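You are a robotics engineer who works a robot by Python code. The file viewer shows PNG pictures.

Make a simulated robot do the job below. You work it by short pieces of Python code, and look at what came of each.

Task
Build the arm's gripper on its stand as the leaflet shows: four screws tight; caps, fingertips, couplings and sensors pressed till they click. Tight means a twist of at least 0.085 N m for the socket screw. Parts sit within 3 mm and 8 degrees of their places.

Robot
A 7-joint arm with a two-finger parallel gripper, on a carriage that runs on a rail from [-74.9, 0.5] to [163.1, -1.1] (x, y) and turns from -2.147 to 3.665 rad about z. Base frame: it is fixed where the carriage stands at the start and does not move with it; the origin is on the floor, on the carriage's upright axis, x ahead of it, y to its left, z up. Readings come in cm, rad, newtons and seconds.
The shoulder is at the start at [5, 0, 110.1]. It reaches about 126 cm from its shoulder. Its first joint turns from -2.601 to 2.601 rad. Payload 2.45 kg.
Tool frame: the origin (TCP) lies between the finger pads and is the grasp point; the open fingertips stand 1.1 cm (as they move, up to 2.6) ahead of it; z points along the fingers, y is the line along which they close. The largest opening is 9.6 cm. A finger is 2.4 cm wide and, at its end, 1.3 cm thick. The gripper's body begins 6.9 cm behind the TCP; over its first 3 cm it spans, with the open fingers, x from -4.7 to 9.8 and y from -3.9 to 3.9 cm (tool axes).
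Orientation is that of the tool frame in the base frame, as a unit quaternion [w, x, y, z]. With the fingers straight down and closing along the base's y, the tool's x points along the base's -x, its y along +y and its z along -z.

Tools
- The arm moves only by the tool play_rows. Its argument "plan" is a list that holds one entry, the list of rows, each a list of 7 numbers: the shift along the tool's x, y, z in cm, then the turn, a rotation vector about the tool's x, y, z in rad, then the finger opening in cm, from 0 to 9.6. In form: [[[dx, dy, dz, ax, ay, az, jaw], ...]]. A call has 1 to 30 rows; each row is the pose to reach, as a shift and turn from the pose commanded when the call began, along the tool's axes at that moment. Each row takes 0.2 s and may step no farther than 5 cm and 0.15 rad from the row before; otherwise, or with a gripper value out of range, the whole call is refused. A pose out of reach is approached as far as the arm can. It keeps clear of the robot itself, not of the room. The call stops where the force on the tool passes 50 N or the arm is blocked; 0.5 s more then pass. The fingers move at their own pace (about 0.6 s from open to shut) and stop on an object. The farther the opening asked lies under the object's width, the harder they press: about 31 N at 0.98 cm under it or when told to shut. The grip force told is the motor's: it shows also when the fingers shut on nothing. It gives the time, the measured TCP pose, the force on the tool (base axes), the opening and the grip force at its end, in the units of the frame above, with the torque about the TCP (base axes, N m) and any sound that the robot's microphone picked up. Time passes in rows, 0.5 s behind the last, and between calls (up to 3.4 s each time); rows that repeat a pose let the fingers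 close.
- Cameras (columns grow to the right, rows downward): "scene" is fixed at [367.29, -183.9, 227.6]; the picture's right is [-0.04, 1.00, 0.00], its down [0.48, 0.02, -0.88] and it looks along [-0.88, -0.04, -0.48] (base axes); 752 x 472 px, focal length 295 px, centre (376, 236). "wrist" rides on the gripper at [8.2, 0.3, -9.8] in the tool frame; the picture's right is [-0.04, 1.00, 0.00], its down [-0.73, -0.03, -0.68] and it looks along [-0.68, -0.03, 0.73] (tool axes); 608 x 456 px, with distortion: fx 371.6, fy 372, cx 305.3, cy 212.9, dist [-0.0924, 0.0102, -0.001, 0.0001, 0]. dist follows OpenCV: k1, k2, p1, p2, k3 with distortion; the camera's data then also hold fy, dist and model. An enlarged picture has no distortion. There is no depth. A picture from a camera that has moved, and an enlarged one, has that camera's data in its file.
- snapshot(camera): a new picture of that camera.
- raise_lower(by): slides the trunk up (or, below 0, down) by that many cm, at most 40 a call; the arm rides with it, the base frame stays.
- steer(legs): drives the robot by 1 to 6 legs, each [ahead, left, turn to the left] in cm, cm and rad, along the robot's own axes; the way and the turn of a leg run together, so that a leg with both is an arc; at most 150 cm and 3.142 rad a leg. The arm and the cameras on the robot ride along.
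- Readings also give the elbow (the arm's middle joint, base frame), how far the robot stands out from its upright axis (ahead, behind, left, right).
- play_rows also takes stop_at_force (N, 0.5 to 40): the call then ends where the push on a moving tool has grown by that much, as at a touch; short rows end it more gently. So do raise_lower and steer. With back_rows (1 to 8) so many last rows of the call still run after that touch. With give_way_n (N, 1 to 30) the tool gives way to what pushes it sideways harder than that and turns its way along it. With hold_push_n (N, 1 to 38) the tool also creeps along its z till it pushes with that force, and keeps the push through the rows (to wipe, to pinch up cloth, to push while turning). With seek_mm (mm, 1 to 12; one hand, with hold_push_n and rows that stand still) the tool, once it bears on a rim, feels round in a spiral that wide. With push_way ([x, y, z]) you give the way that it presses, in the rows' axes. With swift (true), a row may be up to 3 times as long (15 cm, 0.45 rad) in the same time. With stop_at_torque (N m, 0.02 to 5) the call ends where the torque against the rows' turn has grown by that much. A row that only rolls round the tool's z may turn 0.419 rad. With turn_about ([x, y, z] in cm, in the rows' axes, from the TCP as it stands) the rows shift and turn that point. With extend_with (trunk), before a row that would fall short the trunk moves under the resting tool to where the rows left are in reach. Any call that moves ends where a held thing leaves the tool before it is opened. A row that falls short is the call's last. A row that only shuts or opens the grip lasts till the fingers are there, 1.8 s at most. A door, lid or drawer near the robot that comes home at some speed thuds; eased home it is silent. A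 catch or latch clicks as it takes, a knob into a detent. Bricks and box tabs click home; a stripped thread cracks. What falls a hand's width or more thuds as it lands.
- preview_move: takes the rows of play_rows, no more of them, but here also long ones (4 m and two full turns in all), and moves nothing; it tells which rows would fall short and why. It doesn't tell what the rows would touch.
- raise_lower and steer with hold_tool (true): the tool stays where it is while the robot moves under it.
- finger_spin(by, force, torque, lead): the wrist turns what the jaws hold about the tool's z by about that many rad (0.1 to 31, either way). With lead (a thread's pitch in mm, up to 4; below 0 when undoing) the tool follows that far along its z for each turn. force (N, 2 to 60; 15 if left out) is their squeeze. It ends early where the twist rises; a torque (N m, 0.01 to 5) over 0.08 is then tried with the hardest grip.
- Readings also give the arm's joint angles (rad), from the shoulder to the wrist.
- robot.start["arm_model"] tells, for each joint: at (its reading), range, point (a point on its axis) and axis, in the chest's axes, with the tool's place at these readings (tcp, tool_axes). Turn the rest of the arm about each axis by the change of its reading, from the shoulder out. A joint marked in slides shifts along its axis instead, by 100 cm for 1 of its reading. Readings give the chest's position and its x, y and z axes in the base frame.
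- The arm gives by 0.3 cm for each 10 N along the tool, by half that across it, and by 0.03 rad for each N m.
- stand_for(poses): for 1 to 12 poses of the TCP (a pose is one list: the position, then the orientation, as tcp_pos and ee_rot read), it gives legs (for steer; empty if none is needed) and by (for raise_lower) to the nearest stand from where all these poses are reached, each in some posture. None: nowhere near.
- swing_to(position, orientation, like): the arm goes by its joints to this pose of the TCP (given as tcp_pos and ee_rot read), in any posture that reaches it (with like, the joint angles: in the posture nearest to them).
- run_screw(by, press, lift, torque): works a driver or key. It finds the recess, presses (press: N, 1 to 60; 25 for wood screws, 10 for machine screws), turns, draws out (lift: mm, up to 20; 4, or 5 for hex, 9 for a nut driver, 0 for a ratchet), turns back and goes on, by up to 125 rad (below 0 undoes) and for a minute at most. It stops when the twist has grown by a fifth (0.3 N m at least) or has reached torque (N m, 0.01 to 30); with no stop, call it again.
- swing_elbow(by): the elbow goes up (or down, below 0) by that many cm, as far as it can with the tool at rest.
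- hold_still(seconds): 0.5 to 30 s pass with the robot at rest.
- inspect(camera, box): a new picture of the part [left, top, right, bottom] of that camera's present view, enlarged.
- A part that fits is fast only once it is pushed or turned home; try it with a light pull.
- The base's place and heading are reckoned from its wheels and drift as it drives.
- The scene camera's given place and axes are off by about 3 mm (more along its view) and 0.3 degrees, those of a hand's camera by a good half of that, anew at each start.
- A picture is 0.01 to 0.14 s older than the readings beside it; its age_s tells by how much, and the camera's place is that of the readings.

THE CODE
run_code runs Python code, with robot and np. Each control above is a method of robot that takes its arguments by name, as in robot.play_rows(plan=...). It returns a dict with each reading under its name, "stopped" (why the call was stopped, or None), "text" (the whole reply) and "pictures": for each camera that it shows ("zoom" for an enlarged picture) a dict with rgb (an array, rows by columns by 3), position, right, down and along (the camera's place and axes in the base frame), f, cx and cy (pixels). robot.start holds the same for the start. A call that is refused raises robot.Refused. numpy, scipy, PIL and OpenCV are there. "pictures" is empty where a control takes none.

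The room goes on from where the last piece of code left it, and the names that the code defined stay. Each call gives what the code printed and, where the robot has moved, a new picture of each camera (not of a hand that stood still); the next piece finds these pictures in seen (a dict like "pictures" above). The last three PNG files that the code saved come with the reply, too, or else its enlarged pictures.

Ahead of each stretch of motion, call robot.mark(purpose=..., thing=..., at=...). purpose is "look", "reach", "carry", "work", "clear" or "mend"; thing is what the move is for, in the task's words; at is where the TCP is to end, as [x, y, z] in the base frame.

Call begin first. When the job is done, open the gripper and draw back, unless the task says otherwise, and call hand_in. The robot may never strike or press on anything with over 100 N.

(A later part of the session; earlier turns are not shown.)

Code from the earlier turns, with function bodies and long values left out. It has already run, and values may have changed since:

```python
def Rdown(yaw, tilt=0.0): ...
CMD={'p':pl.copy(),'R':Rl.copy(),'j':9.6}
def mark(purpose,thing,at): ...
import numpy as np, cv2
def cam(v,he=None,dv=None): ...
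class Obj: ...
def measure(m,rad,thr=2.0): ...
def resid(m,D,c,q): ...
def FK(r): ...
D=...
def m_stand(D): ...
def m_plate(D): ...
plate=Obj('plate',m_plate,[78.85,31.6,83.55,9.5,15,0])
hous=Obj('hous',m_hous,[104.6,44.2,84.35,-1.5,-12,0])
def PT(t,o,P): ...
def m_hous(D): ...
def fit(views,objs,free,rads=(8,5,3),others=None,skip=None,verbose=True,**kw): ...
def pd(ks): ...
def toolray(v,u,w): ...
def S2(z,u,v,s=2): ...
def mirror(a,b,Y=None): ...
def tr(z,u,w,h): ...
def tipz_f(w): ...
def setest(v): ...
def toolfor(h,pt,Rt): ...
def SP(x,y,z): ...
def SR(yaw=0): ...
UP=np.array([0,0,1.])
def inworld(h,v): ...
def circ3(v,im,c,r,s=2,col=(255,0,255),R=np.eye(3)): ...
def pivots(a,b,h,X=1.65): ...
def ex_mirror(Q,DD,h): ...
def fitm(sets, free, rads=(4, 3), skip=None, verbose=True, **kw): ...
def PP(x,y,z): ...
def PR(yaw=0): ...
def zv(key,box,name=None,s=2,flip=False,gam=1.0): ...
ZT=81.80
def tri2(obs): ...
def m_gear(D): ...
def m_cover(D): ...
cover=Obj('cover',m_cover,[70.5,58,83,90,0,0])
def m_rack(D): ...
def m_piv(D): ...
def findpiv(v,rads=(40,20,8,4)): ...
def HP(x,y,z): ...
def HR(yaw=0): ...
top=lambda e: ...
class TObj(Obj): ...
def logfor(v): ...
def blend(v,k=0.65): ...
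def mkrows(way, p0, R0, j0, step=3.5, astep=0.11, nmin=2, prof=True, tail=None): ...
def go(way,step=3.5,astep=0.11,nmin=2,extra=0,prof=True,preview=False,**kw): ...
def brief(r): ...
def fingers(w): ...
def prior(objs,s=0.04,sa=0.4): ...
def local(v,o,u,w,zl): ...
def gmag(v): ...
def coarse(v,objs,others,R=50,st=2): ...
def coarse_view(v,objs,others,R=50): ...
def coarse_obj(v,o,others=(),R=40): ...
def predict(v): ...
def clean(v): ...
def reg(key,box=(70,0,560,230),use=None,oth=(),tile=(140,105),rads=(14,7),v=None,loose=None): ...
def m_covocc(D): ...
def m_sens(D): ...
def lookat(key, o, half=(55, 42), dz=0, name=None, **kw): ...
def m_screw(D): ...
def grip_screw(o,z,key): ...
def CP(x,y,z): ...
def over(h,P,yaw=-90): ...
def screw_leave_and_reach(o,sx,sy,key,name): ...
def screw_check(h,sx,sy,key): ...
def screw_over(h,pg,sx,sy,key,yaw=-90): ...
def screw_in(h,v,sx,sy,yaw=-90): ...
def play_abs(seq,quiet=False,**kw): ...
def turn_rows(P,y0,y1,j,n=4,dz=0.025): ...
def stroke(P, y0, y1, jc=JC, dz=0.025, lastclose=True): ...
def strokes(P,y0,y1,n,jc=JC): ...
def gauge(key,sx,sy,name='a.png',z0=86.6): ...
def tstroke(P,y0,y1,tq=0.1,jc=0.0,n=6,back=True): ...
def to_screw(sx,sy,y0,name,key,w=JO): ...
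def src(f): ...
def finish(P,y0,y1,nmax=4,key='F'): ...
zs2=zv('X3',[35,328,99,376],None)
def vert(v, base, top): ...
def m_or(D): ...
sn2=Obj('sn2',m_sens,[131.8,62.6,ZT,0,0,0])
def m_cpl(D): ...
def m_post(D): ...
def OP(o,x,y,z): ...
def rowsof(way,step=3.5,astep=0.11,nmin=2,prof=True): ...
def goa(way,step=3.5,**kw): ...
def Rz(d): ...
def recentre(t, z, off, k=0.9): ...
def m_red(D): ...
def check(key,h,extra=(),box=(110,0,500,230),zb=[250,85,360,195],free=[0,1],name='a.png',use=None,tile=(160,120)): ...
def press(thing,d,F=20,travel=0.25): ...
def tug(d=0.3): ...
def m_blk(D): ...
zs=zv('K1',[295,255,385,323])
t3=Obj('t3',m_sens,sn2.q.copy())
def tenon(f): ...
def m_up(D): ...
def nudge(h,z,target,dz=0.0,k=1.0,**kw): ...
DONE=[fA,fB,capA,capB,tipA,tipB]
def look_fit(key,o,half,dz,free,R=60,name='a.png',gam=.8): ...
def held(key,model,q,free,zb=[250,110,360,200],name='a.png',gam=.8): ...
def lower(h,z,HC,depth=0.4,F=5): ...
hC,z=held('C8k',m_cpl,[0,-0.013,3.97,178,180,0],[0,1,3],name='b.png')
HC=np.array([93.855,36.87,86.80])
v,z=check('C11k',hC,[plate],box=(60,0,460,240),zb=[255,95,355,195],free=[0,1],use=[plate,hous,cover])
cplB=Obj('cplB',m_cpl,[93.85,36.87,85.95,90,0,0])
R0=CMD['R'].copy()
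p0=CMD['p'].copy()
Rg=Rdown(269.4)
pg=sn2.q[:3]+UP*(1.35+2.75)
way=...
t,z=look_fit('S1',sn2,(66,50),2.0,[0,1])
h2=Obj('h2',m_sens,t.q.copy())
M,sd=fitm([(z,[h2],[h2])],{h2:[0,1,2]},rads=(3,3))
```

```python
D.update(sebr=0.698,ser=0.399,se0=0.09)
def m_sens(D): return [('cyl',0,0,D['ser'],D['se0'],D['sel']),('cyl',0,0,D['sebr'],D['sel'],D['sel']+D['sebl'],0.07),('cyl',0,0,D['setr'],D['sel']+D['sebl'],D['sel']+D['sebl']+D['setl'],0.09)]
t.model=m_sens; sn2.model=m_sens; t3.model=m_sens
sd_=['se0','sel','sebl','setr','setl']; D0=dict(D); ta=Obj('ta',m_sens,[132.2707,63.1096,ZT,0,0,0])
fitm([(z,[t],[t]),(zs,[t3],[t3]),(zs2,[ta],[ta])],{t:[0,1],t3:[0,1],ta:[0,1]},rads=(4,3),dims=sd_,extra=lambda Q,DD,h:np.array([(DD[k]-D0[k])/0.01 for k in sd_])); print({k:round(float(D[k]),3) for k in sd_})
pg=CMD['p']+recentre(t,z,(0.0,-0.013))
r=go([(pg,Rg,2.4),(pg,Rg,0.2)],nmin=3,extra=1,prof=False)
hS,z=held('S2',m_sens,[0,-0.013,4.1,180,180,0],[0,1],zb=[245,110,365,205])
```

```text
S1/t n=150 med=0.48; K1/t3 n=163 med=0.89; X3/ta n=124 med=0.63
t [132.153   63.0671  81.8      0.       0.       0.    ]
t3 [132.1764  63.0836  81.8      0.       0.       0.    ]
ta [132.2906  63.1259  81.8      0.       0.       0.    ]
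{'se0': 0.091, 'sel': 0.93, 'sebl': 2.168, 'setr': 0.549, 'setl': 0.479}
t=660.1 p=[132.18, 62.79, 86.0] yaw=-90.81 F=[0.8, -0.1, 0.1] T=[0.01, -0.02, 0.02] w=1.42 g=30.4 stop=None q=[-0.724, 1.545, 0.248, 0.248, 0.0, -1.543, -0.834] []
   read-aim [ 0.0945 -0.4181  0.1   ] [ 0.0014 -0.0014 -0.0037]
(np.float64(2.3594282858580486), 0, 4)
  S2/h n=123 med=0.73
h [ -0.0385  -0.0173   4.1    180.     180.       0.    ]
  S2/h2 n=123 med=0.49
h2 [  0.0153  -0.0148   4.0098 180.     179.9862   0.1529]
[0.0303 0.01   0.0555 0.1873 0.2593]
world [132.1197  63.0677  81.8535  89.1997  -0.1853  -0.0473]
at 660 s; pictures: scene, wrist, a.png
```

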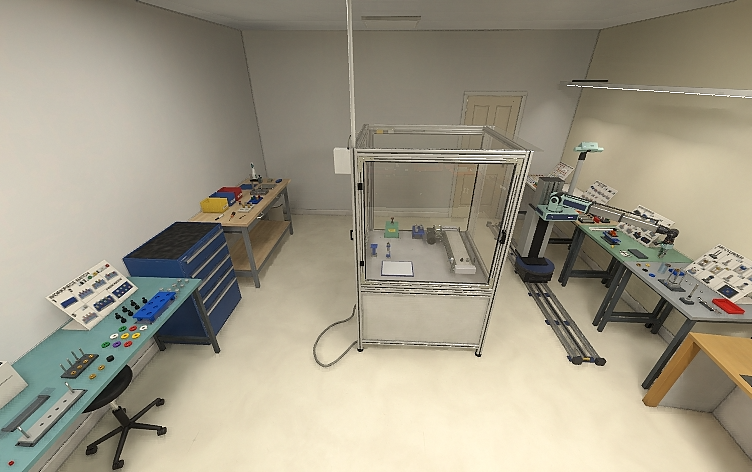

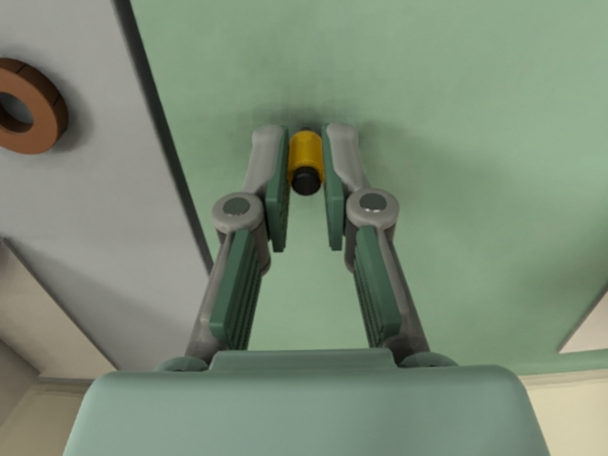

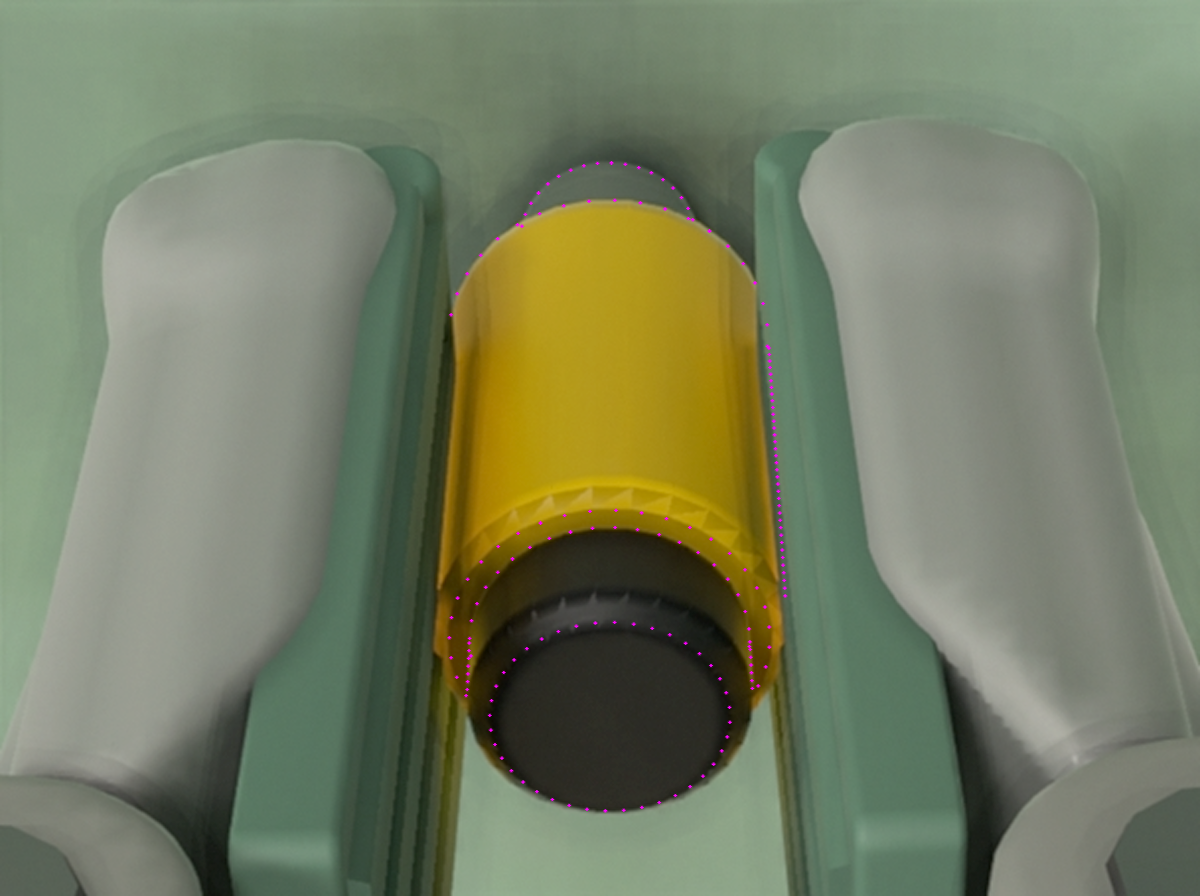

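```python
hS.q[2]=4.08; fitm([(z,[hS],[hS])],{hS:[0,1]},rads=(4,3))
HC=PP(8,1.7,0); pt,Rt=over(hS,HC,269.4); print(HC,pt)
mark('carry','sensor',pt-UP*0.9)
r=goa([(pg+UP*2.5+[-0.2,-0.2,0],Rt,None,1.8),(np.array([124,55,92.0]),Rt),(pt+[2.0,2.2,2.3],Rt),(pt+[0.15,0.15,1.4],Rt,None,1.2),(pt+UP*0.5,Rt,None,0.35)],step=3.2)
v,z=check('S3',hS,[plate],box=(160,0,560,240),zb=[255,95,355,200],free=[0,1])
print('hole',HC)
```

```text
S2/h n=137 med=0.68
h [ -0.0249  -0.0167   4.08   180.     180.       0.    ]
[109.9024  40.0411  86.8026] [109.8854  40.0164  90.8826]
t=663.6 p=[109.9, 39.87, 91.45] yaw=-90.81 F=[-0.1, 1.0, 0.3] T=[0.03, -0.02, 0.01] w=1.42 g=30.6 stop=None q=[-0.686, 1.618, 0.089, 0.089, -0.007, -1.62, -0.873] []
   read-aim [ 0.0146 -0.1464  0.0674] [-0.0057 -0.0028 -0.0037]
S3 9 tiles (990, 1640, 3) 11.9 s
  coarse (np.float64(1.9416871461592078), 6, 12)
  S3/plate n=166 med=0.35; S3/hous n=212 med=0.86; S3/stand n=21 med=1.95; S3/cover n=197 med=0.85
  dv [-0.0014 -0.1084  0.0032  0.0003  0.0004  0.0003] tcp [109.9639  39.9421  91.431 ] vis-read [ 0.0639  0.0721 -0.019 ]
  S3/h n=120 med=0.73
h [ -0.0236  -0.0199   4.08   180.     180.       0.    ]
part in world [109.9921  39.9398  87.351   89.1647  -0.1171   0.3575]
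hole [109.9024  40.0411  86.8026]
at 664 s; pictures: scene, wrist, a.png
```

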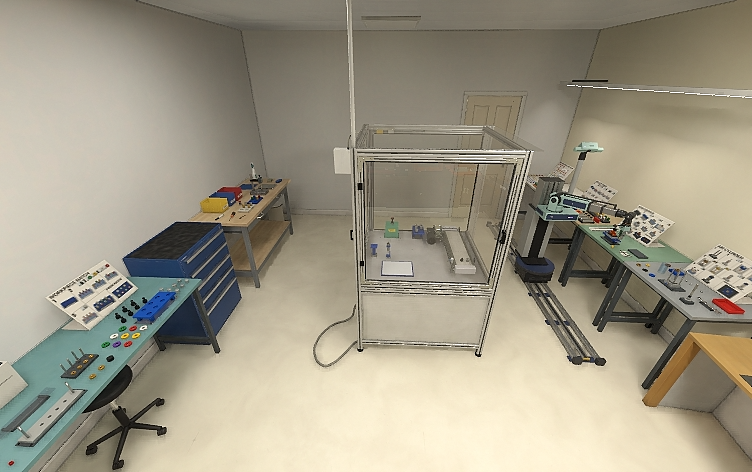

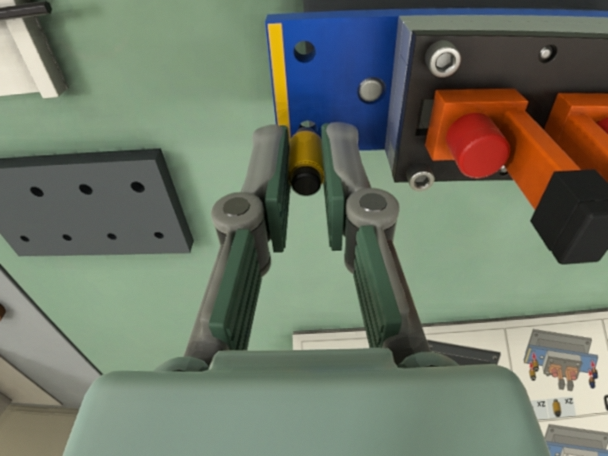

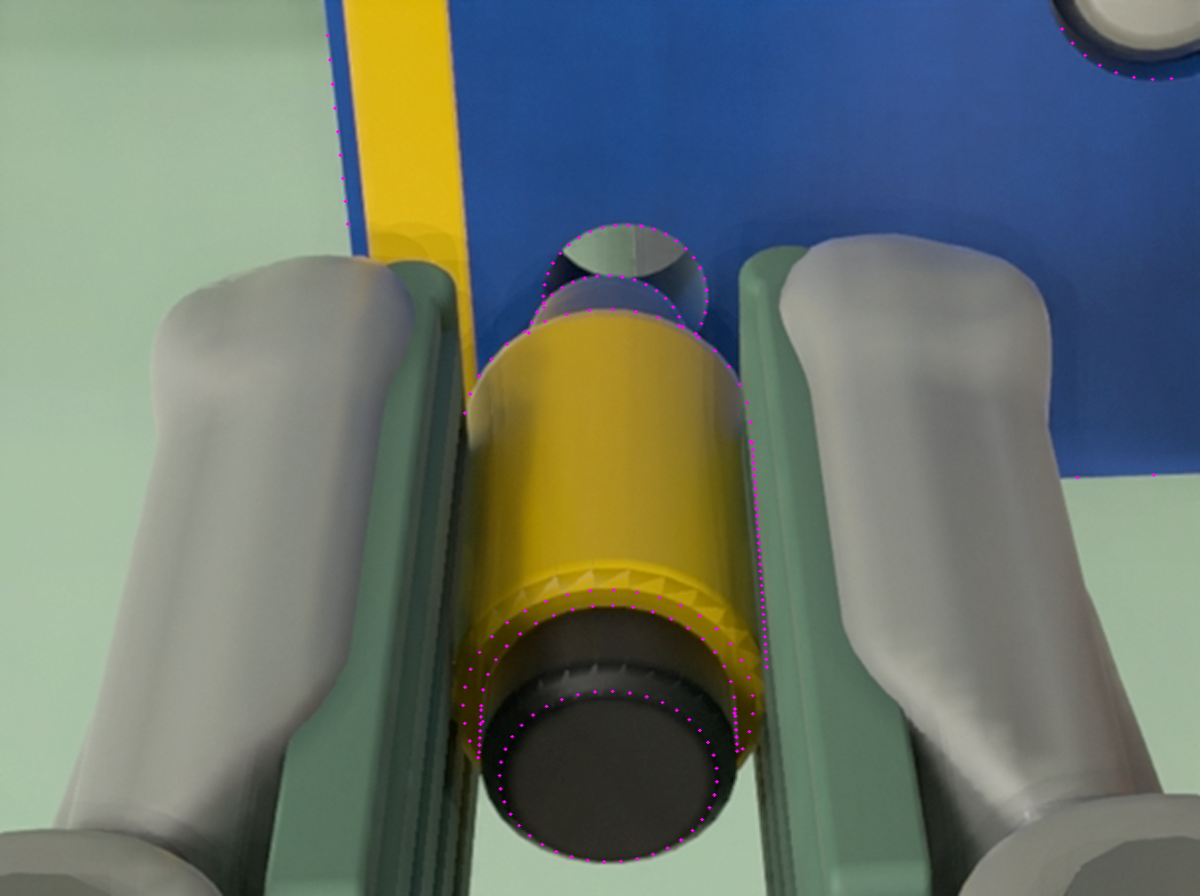

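```python
HT=HC+[0,0.02,0]
w=inworld(hS,z); d=np.array([HT[0]-w[0],HT[1]-w[1],0]); p0=CMD['p'].copy()
r=go([(p0+d-UP*0.38,CMD['R'],None,0.14)],prof=False,stop_at_force=4)
v,z=check('S4',hS,[plate],box=(160,0,560,240),zb=[255,95,355,200],free=[0,1],use=[plate,hous,cover])
```

```text
t=664.7 p=[109.71, 39.84, 91.05] yaw=-90.81 F=[-0.3, 0.1, -0.2] T=[-0.02, 0.02, 0.01] w=1.42 g=30.6 stop=None q=[-0.689, 1.611, 0.089, 0.089, -0.007, -1.613, -0.869] []
   read-aim [-0.0857 -0.2977  0.0474] [-0.0057 -0.0028 -0.0037]
S4 9 tiles (990, 1640, 3) 12.1 s
  coarse (np.float64(2.098304879686599), 8, 2)
  S4/plate n=164 med=0.34; S4/hous n=239 med=0.88; S4/cover n=197 med=0.80
  dv [ 0.1066 -0.0205 -0.053   0.0002  0.0012 -0.0006] tcp [109.7832  40.0767  90.969 ] vis-read [ 0.0732  0.2367 -0.081 ]
  S4/h n=119 med=0.68
h [ -0.0238  -0.0181   4.08   180.     180.       0.    ]
part in world [109.8144  40.0812  86.8891  89.1621  -0.1823   0.2641]
at 665 s; pictures: scene, wrist, a.png
```

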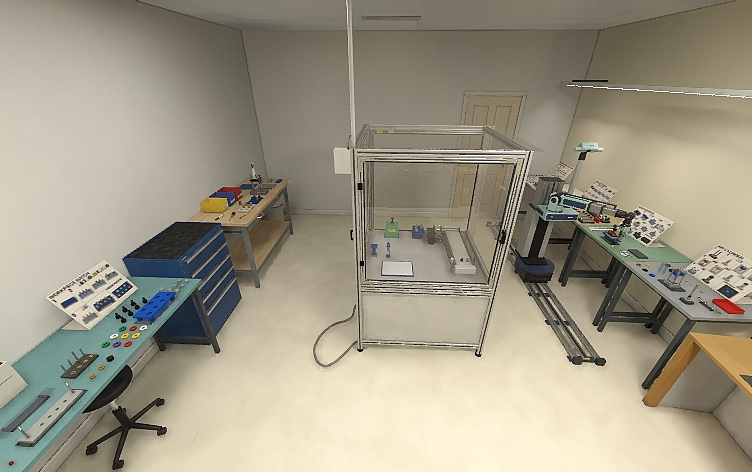

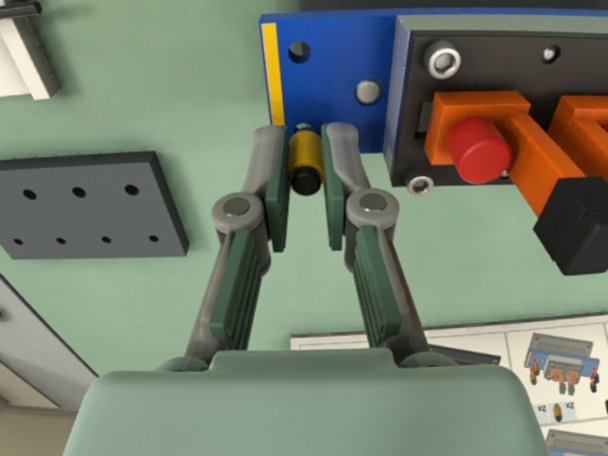

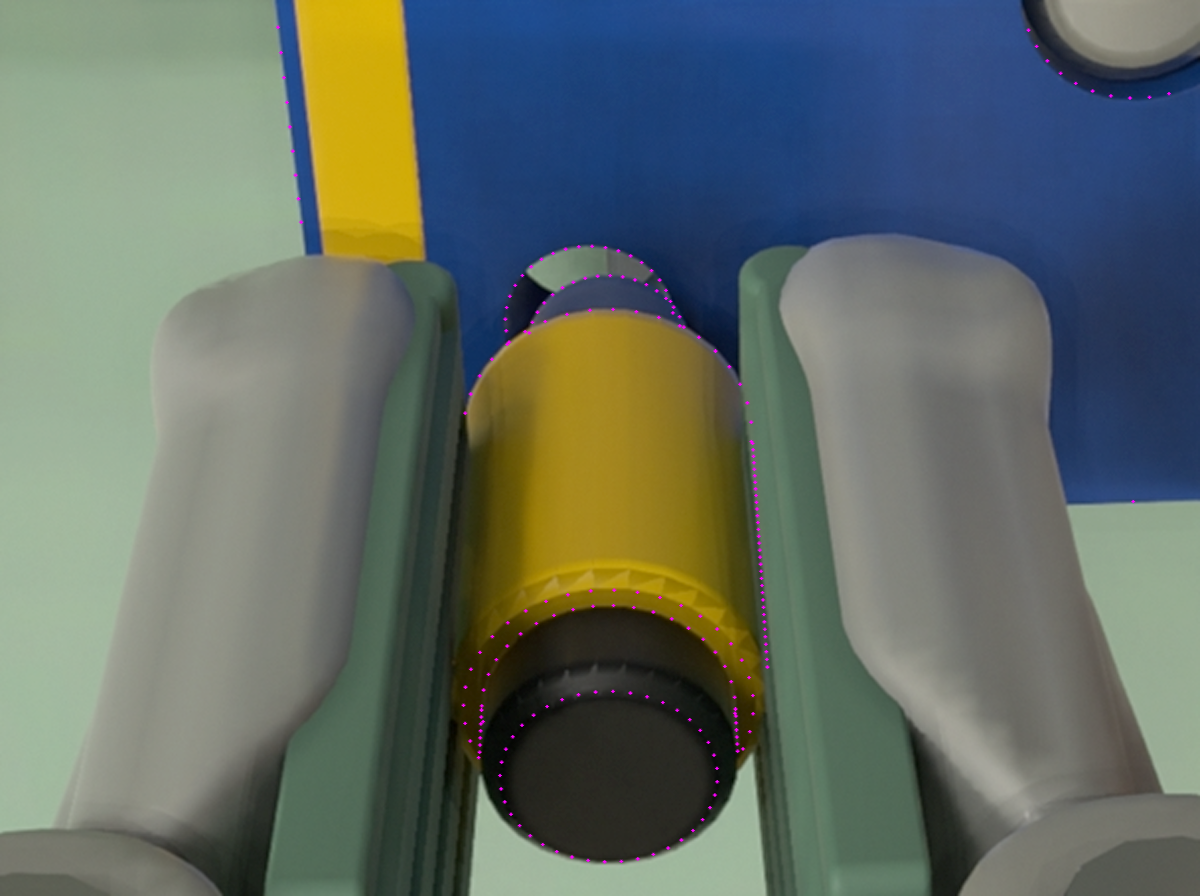

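```python
p0=CMD['p']+[0.07,-0.025,0]
r=go([(p0,CMD['R'],None,0.08),(p0-UP*0.52,CMD['R'],None,0.11)],prof=False,stop_at_force=6)
v,z=check('S5',hS,[plate],box=(160,0,560,240),zb=[255,95,355,200],free=[0,1],use=[plate,hous,cover])
```

```text
t=666.2 p=[109.98, 39.95, 90.52] yaw=-90.81 F=[-0.7, -0.1, 0.1] T=[-0.02, 0.0, 0.0] w=1.42 g=30.8 stop=None q=[-0.688, 1.604, 0.089, 0.089, -0.007, -1.606, -0.871] []
   read-aim [ 0.1143 -0.1627  0.0374] [-0.0057 -0.0028 -0.0037]
S5 9 tiles (990, 1640, 3) 12.7 s
  coarse (np.float64(2.0986848905388715), 4, 0)
  S5/plate n=159 med=0.38; S5/hous n=242 med=0.90; S5/cover n=183 med=1.05
  dv [ 0.1733  0.1578 -0.1162 -0.0001  0.0006  0.0006] tcp [109.8942  40.0608  90.5404] vis-read [-0.0858  0.1108  0.0204]
  S5/h n=113 med=0.78
h [ -0.0234  -0.0189   4.08   180.     180.       0.    ]
part in world [109.9223  40.0663  86.4604  89.1689  -0.1283   0.246 ]
at 666 s; pictures: scene, wrist, a.png
```

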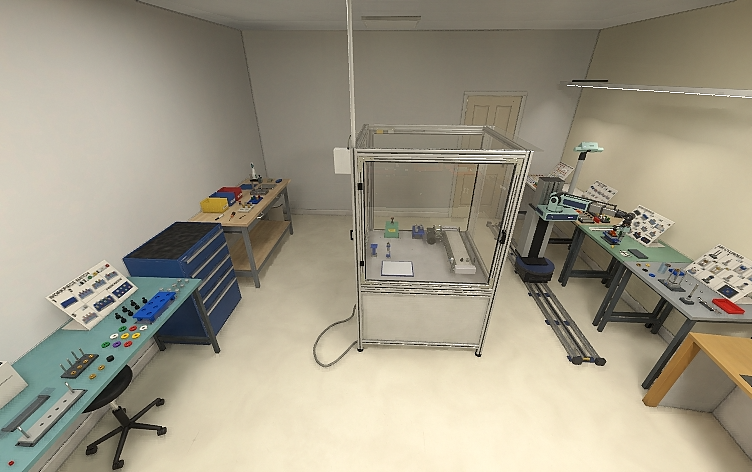

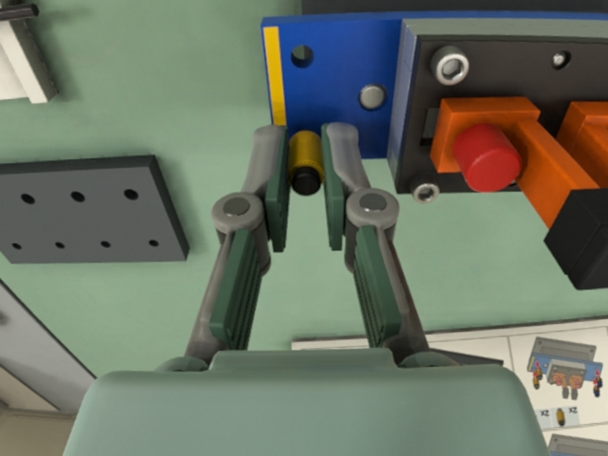

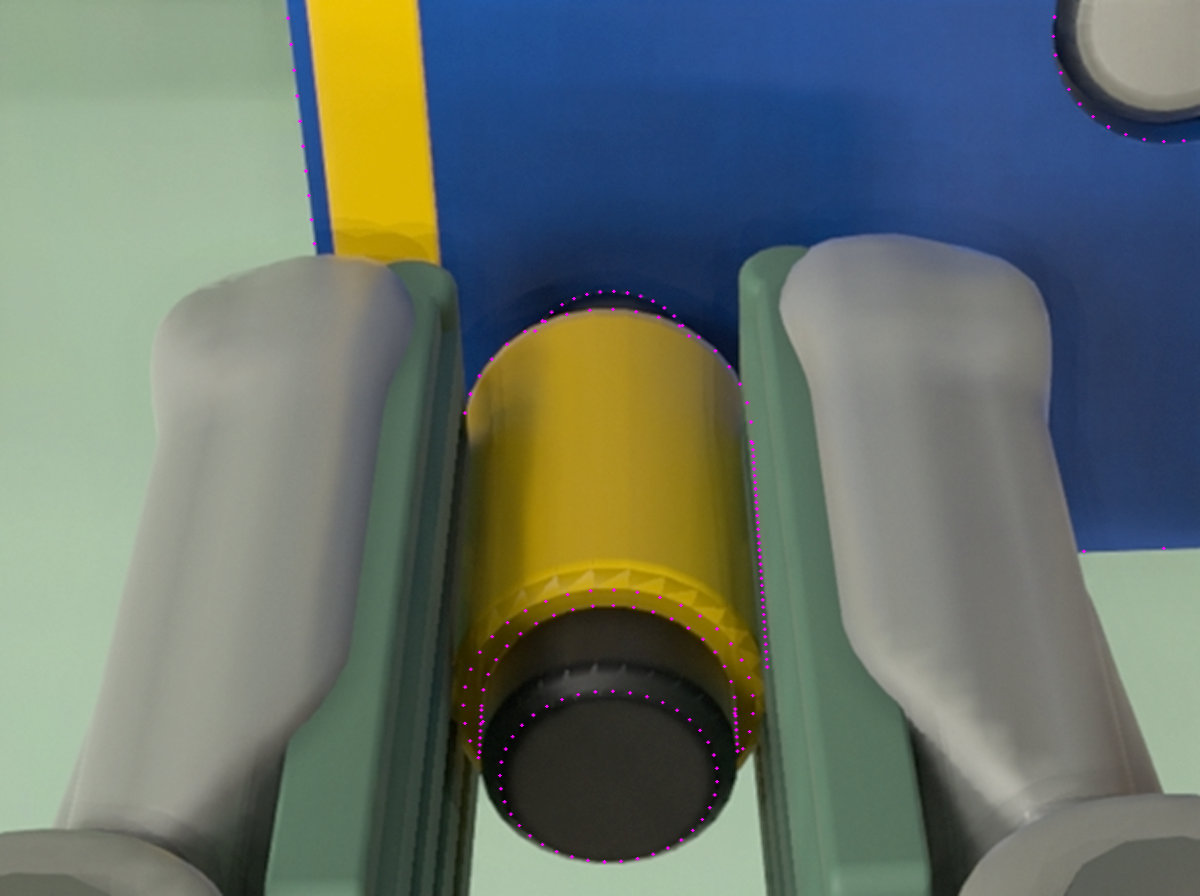

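```python
r=press('sensor',1.0,F=16,travel=0.56)
v,z=check('S6',hS,[plate],box=(160,0,560,240),zb=[255,95,355,200],free=[0,1],use=[plate,hous,cover])
```

```text
t=668.3 p=[109.95, 39.87, 90.06] yaw=-90.81 F=[-0.4, -0.5, 13.9] T=[0.03, 0.08, 0.01] w=1.42 g=30.6 stop=None q=[-0.686, 1.595, 0.089, 0.089, -0.005, -1.597, -0.873] ['heard: snap']
   read-aim [ 0.0843 -0.2427  0.5774] [-0.0028 -0.0028 -0.0037]
S6 9 tiles (990, 1640, 3) 12.9 s
  coarse (np.float64(1.8646660652501694), -8, 0)
  S6/plate n=148 med=0.31; S6/hous n=255 med=0.82; S6/cover n=169 med=1.09
  dv [-0.0984 -0.0007 -0.0542  0.0001  0.0011  0.0007] tcp [109.881   40.0137  90.0385] vis-read [-0.069   0.1437 -0.0215]
  S6/h n=112 med=0.72
h [ -0.0189  -0.0179   4.08   180.     180.       0.    ]
part in world [109.9069  40.0286  85.9585  89.2018  -0.1083   0.0527]
at 668 s; pictures: scene, wrist, a.png
```

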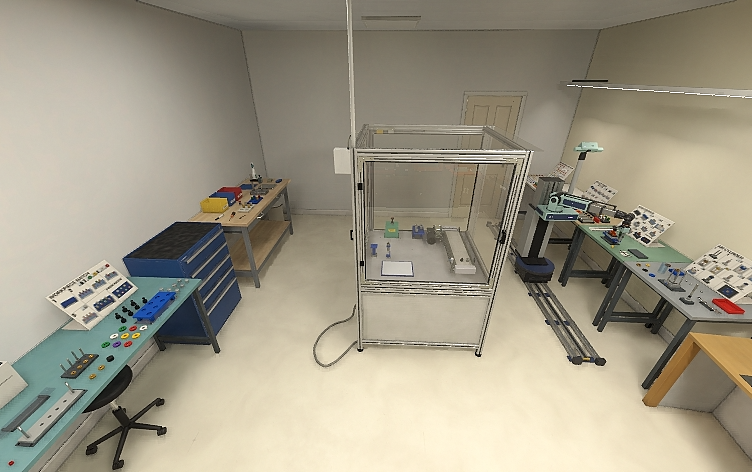

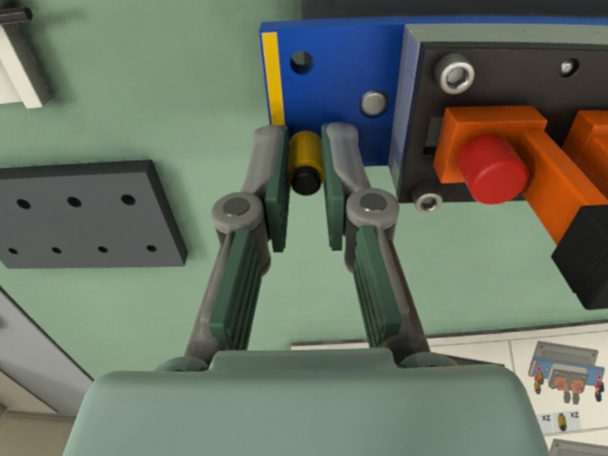

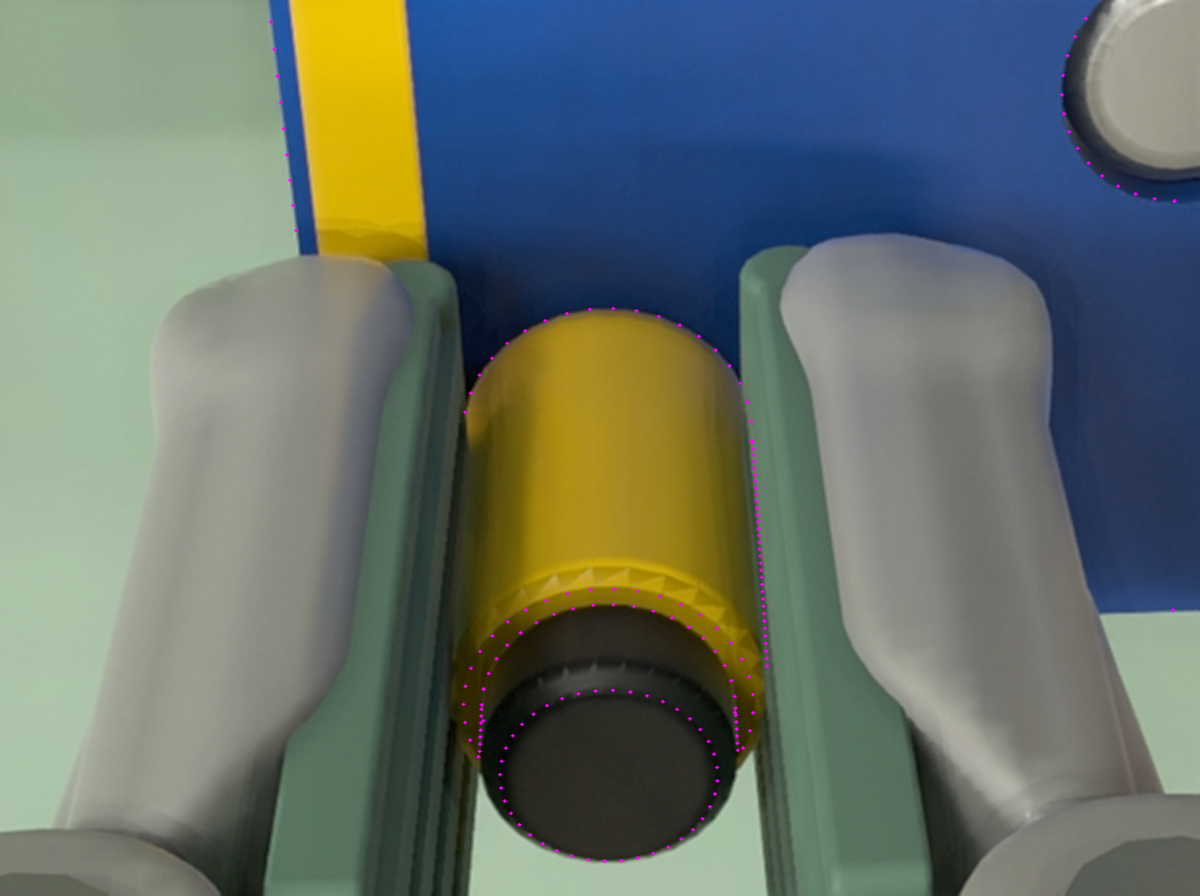

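```python
senA=Obj('senA',m_sens,[109.90,40.04,85.9,0,0,0]); DONE.append(senA)
p0=CMD['p']+UP*0.5; R0=CMD['R'].copy()
mark('clear','sensor',p0+UP*3)
play_abs([(p0,R0,0.2),(p0,R0,1.5),(p0,R0,2.6),(p0,R0,2.6)])
p0=CMD['p'].copy()
sn1=Obj('sn1',m_sens,[116.05,31.4,ZT,0,0,0])
Rg=Rdown(269.4); pg=sn1.q[:3]+UP*(1.35+2.75)
mark('reach','sensor',pg)
r=goa([(p0+UP*3.0,R0,2.6,1.3),(p0+[3.5,-4.5,3.2],Rg,3.0),(pg+UP*4.6+[-0.2,0.3,0],Rg,3.2,2.0),(pg+UP*3.0,Rg,None,0.7)],step=3.0)
t,z=look_fit('S7',sn1,(66,50),2.0,[0,1],R=90)
```

```text
t=669.2 p=[109.95, 39.87, 90.06] yaw=-90.81 F=[-0.1, -0.4, -0.4] T=[0.05, -0.03, -0.04] w=2.7 g=0.0 stop=None q=[-0.686, 1.597, 0.089, 0.089, -0.003, -1.597, -0.873] ['mean force: [0.28, -0.23, 1.14]']
t=671.7 p=[116.0, 31.0, 89.03] yaw=-90.81 F=[0.1, 0.0, 0.0] T=[0.01, 0.0, 0.0] w=3.16 g=0.0 stop=None q=[-0.518, 1.581, 0.089, 0.089, -0.003, -1.58, -1.04] []
   read-aim [-0.05 -0.4   0.13] [-0.0043 -0.0014 -0.0037]
(np.float64(2.5056286005823534), 4, 2)
  S7/t n=131 med=0.45
t [116.0154  31.4342  81.8      0.       0.       0.    ]
in tool [-0.1467  0.0096  7.1622] [116.008   31.2904  88.9622] [116.05  31.4   88.9 ]
at 672 s; pictures: scene, wrist, a.png
```

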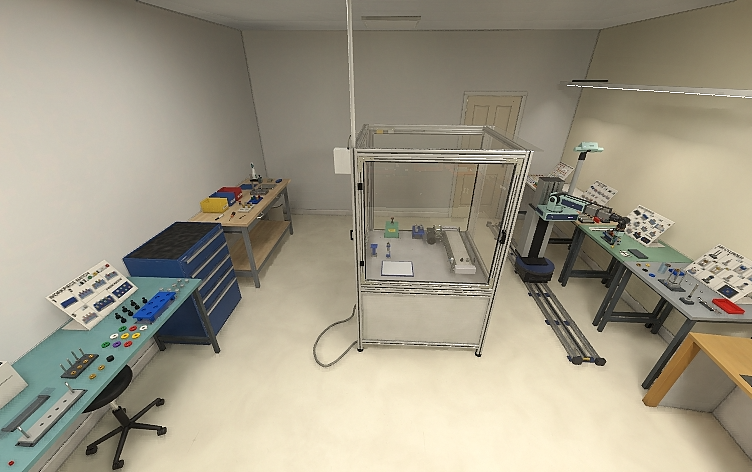

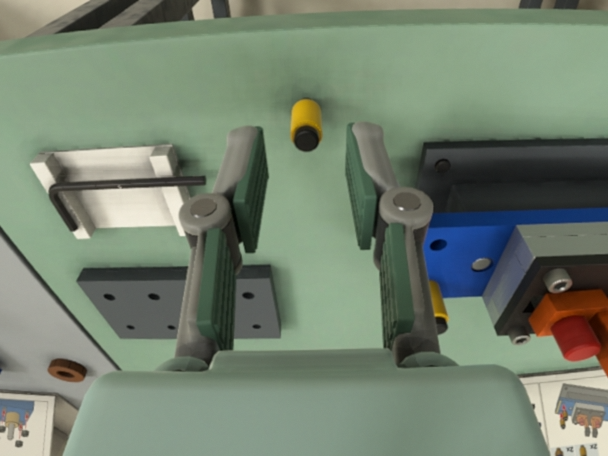

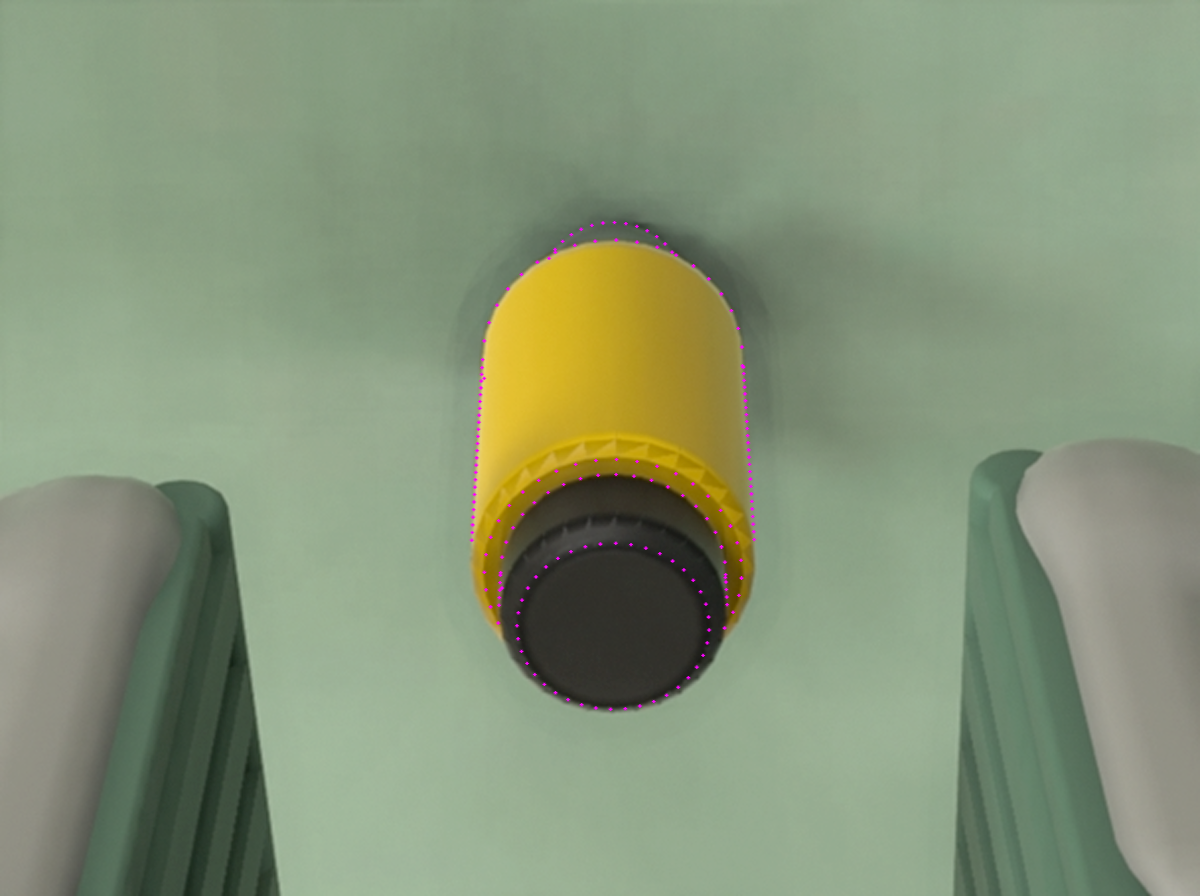

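```python
pg=CMD['p']+recentre(t,z,(-0.02,-0.013))-UP*3.05
r=go([(pg+UP*2.0,Rg,3.2,0.6),(pg,Rg,2.9,0.6)],prof=False,stop_at_force=4)
assert r['stopped'] is None
r=go([(pg,Rg,0.2)],nmin=2,extra=1)
hS,z=held('S8',m_sens,[0,-0.013,4.1,180,180,0],[0,1],zb=[245,110,365,205],name='b.png')
HC=PP(8,-1.7,0); pt,Rt=over(hS,HC,269.4); print(HC,pt)
mark('carry','sensor',pt-UP*0.9)
r=goa([(pg+UP*3.0+[-0.1,0,0],Rt,None,1.8),(np.array([114.2,32.8,92.2]),Rt),(pt+[1.2,-1.0,1.7],Rt),(pt+[0.1,-0.1,1.2],Rt,None,1.0),(pt+UP*0.4,Rt,None,0.3)],step=2.5)
v,z=check('S9',hS,[plate],box=(160,0,560,240),zb=[255,95,355,200],free=[0,1],use=[plate,hous,cover])
print('hole',HC)
```

```text
t=673.5 p=[116.03, 31.21, 86.14] yaw=-90.81 F=[-0.3, 0.5, -0.3] T=[0.02, 0.01, 0.0] w=2.92 g=0.0 stop=None q=[-0.522, 1.534, 0.091, 0.091, -0.003, -1.532, -1.037] []
   read-aim [-0.0011 -0.3042  0.29  ] [-0.0028 -0.0028 -0.0037]
t=674.9 p=[116.02, 31.21, 86.13] yaw=-90.81 F=[0.7, 0.1, 0.6] T=[-0.01, -0.02, 0.04] w=1.38 g=30.9 stop=None q=[-0.522, 1.534, 0.091, 0.091, -0.003, -1.532, -1.037] ['mean force: [0.05, -0.03, -0.1]']
   read-aim [-0.0111 -0.3042  0.28  ] [-0.0028 -0.0028 -0.0037]
(np.float64(2.2075621321216974), -2, -2)
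  S8/h n=115 med=0.87
h [  0.0366  -0.0167   4.1    180.     180.       0.    ]
  S8/h2 n=114 med=0.50
h2 [  0.0218  -0.0077   4.0894 180.     180.1833   0.4516]
[0.0318 0.0103 0.0588 0.1968 0.266 ]
world [116.0123  31.3994  81.9163  89.1834  -0.2179   0.0504]
[109.8597  36.6414  86.8026] [109.8434  36.6781  90.9026]
t=677.3 p=[109.82, 36.44, 91.32] yaw=-90.81 F=[-0.2, 0.3, 0.2] T=[0.0, 0.06, 0.02] w=1.38 g=30.5 stop=None q=[-0.642, 1.62, 0.079, 0.079, -0.003, -1.62, -0.916] []
   read-aim [-0.0234 -0.2381  0.0174] [-0.0028 -0.0028 -0.0037]
S9 9 tiles (990, 1640, 3) 11.6 s
  coarse (np.float64(2.0458650023900575), 4, 0)
  S9/plate n=98 med=0.42; S9/hous n=200 med=0.66; S9/cover n=135 med=1.00
  dv [0.0448 0.0592 0.0361 0.0018 0.0002 0.    ] tcp [109.8839  36.5317  91.3889] vis-read [0.0639 0.0917 0.0689]
  S9/h n=103 med=0.83
h [  0.0368  -0.0148   4.1    180.     180.       0.    ]
part in world [109.9091  36.4929  87.2889  89.1588  -0.1532   0.0233]
hole [109.8597  36.6414  86.8026]
at 677 s; pictures: scene, wrist, b.png, a.png
```

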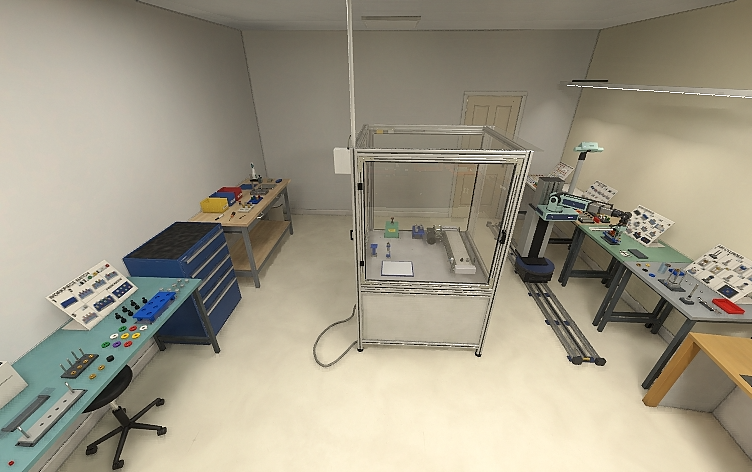

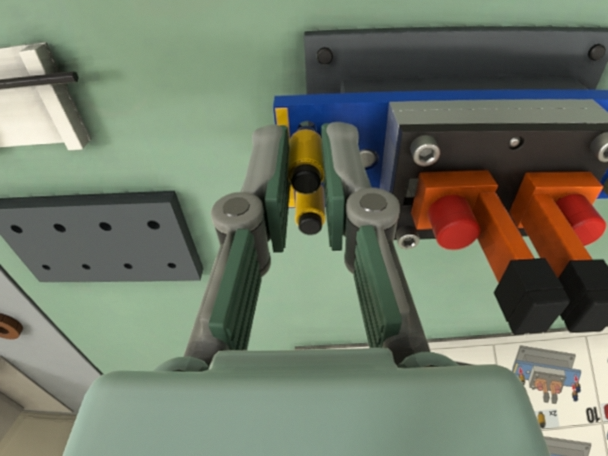

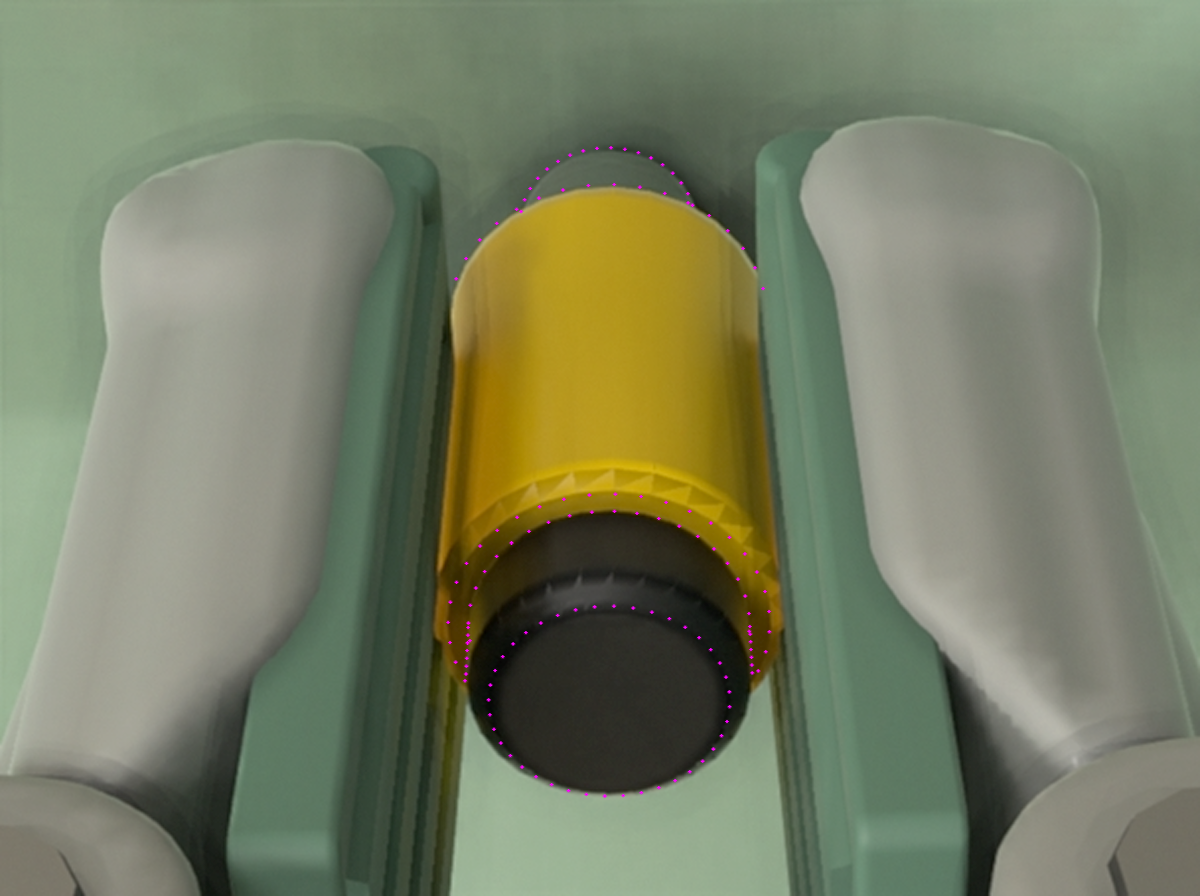

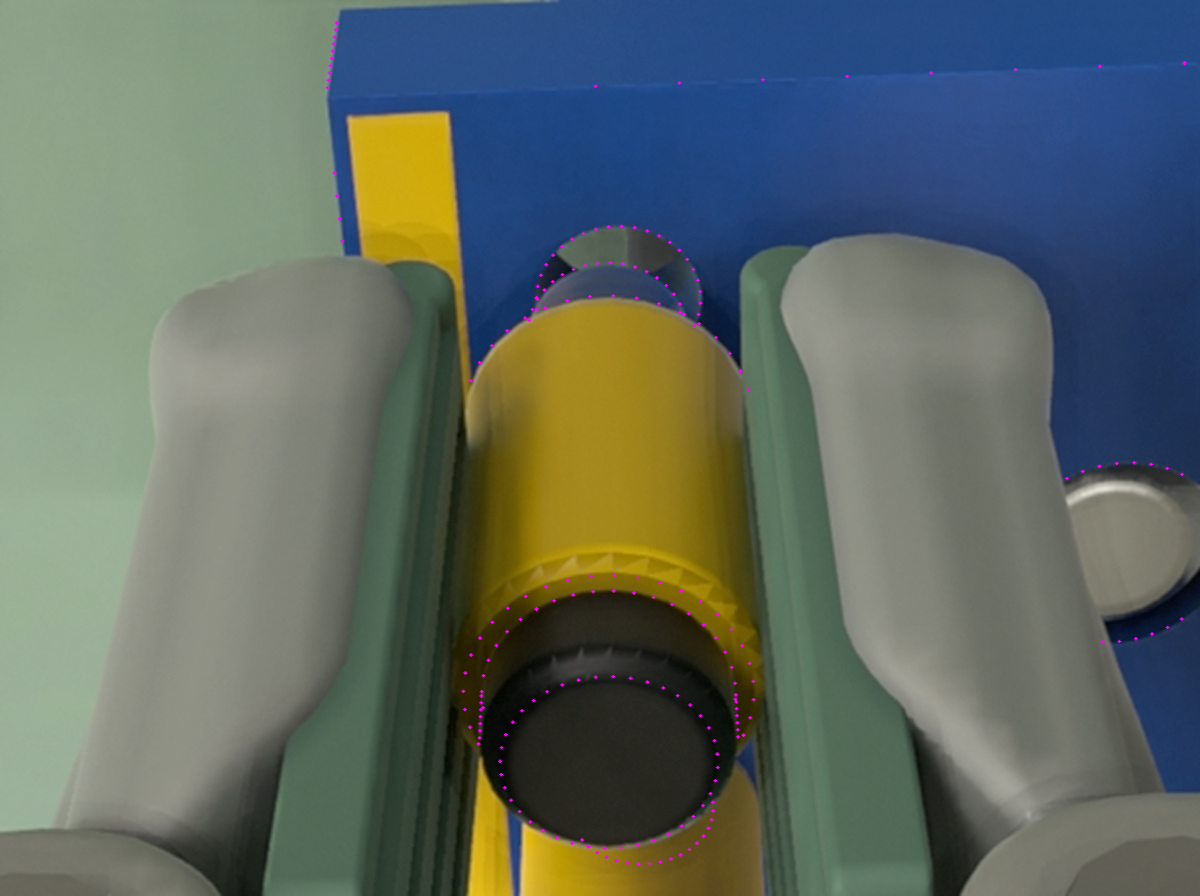

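```python
hS.q[2]=4.18; hS.q[0]-=0.053; fitm([(z,[hS],[hS])],{hS:[0,1]},rads=(4,3)); print(inworld(hS,z))
p0=CMD['p'].copy()
r=go([(p0+[-0.035,0.09,-0.27],CMD['R'],None,0.12)],prof=False,stop_at_force=4)
v,z=check('S10',hS,[plate],box=(160,0,560,240),zb=[255,95,355,200],free=[0,1],use=[plate,hous,cover]); print(HC)
```

```text
S9/h n=106 med=0.61
h [ -0.0171  -0.0167   4.18   180.     180.       0.    ]
[109.912   36.5468  87.2089  89.1588  -0.1532   0.0233]
t=678.4 p=[109.81, 36.6, 91.1] yaw=-90.81 F=[0.0, -0.2, -0.2] T=[-0.02, -0.01, -0.02] w=1.38 g=31.0 stop=None q=[-0.646, 1.614, 0.079, 0.079, -0.003, -1.614, -0.913] []
   read-aim [ 0.0016 -0.1681  0.0674] [-0.0028 -0.0028 -0.0037]
S10 9 tiles (990, 1640, 3) 11.3 s
  coarse (np.float64(2.075158626693479), 6, 2)
  S10/plate n=96 med=0.39; S10/hous n=206 med=0.72; S10/cover n=133 med=1.03
  dv [ 0.0491  0.015  -0.0023  0.0015  0.0006 -0.0001] tcp [109.8557  36.7098  91.0932] vis-read [ 0.0457  0.1098 -0.0068]
  S10/h n=107 med=0.68
h [ -0.0172  -0.0173   4.18   180.     180.       0.    ]
part in world [109.8887  36.7245  86.9133  89.1282  -0.2121   0.0275]
[109.8597  36.6414  86.8026]
at 678 s; pictures: scene, wrist, a.png
```

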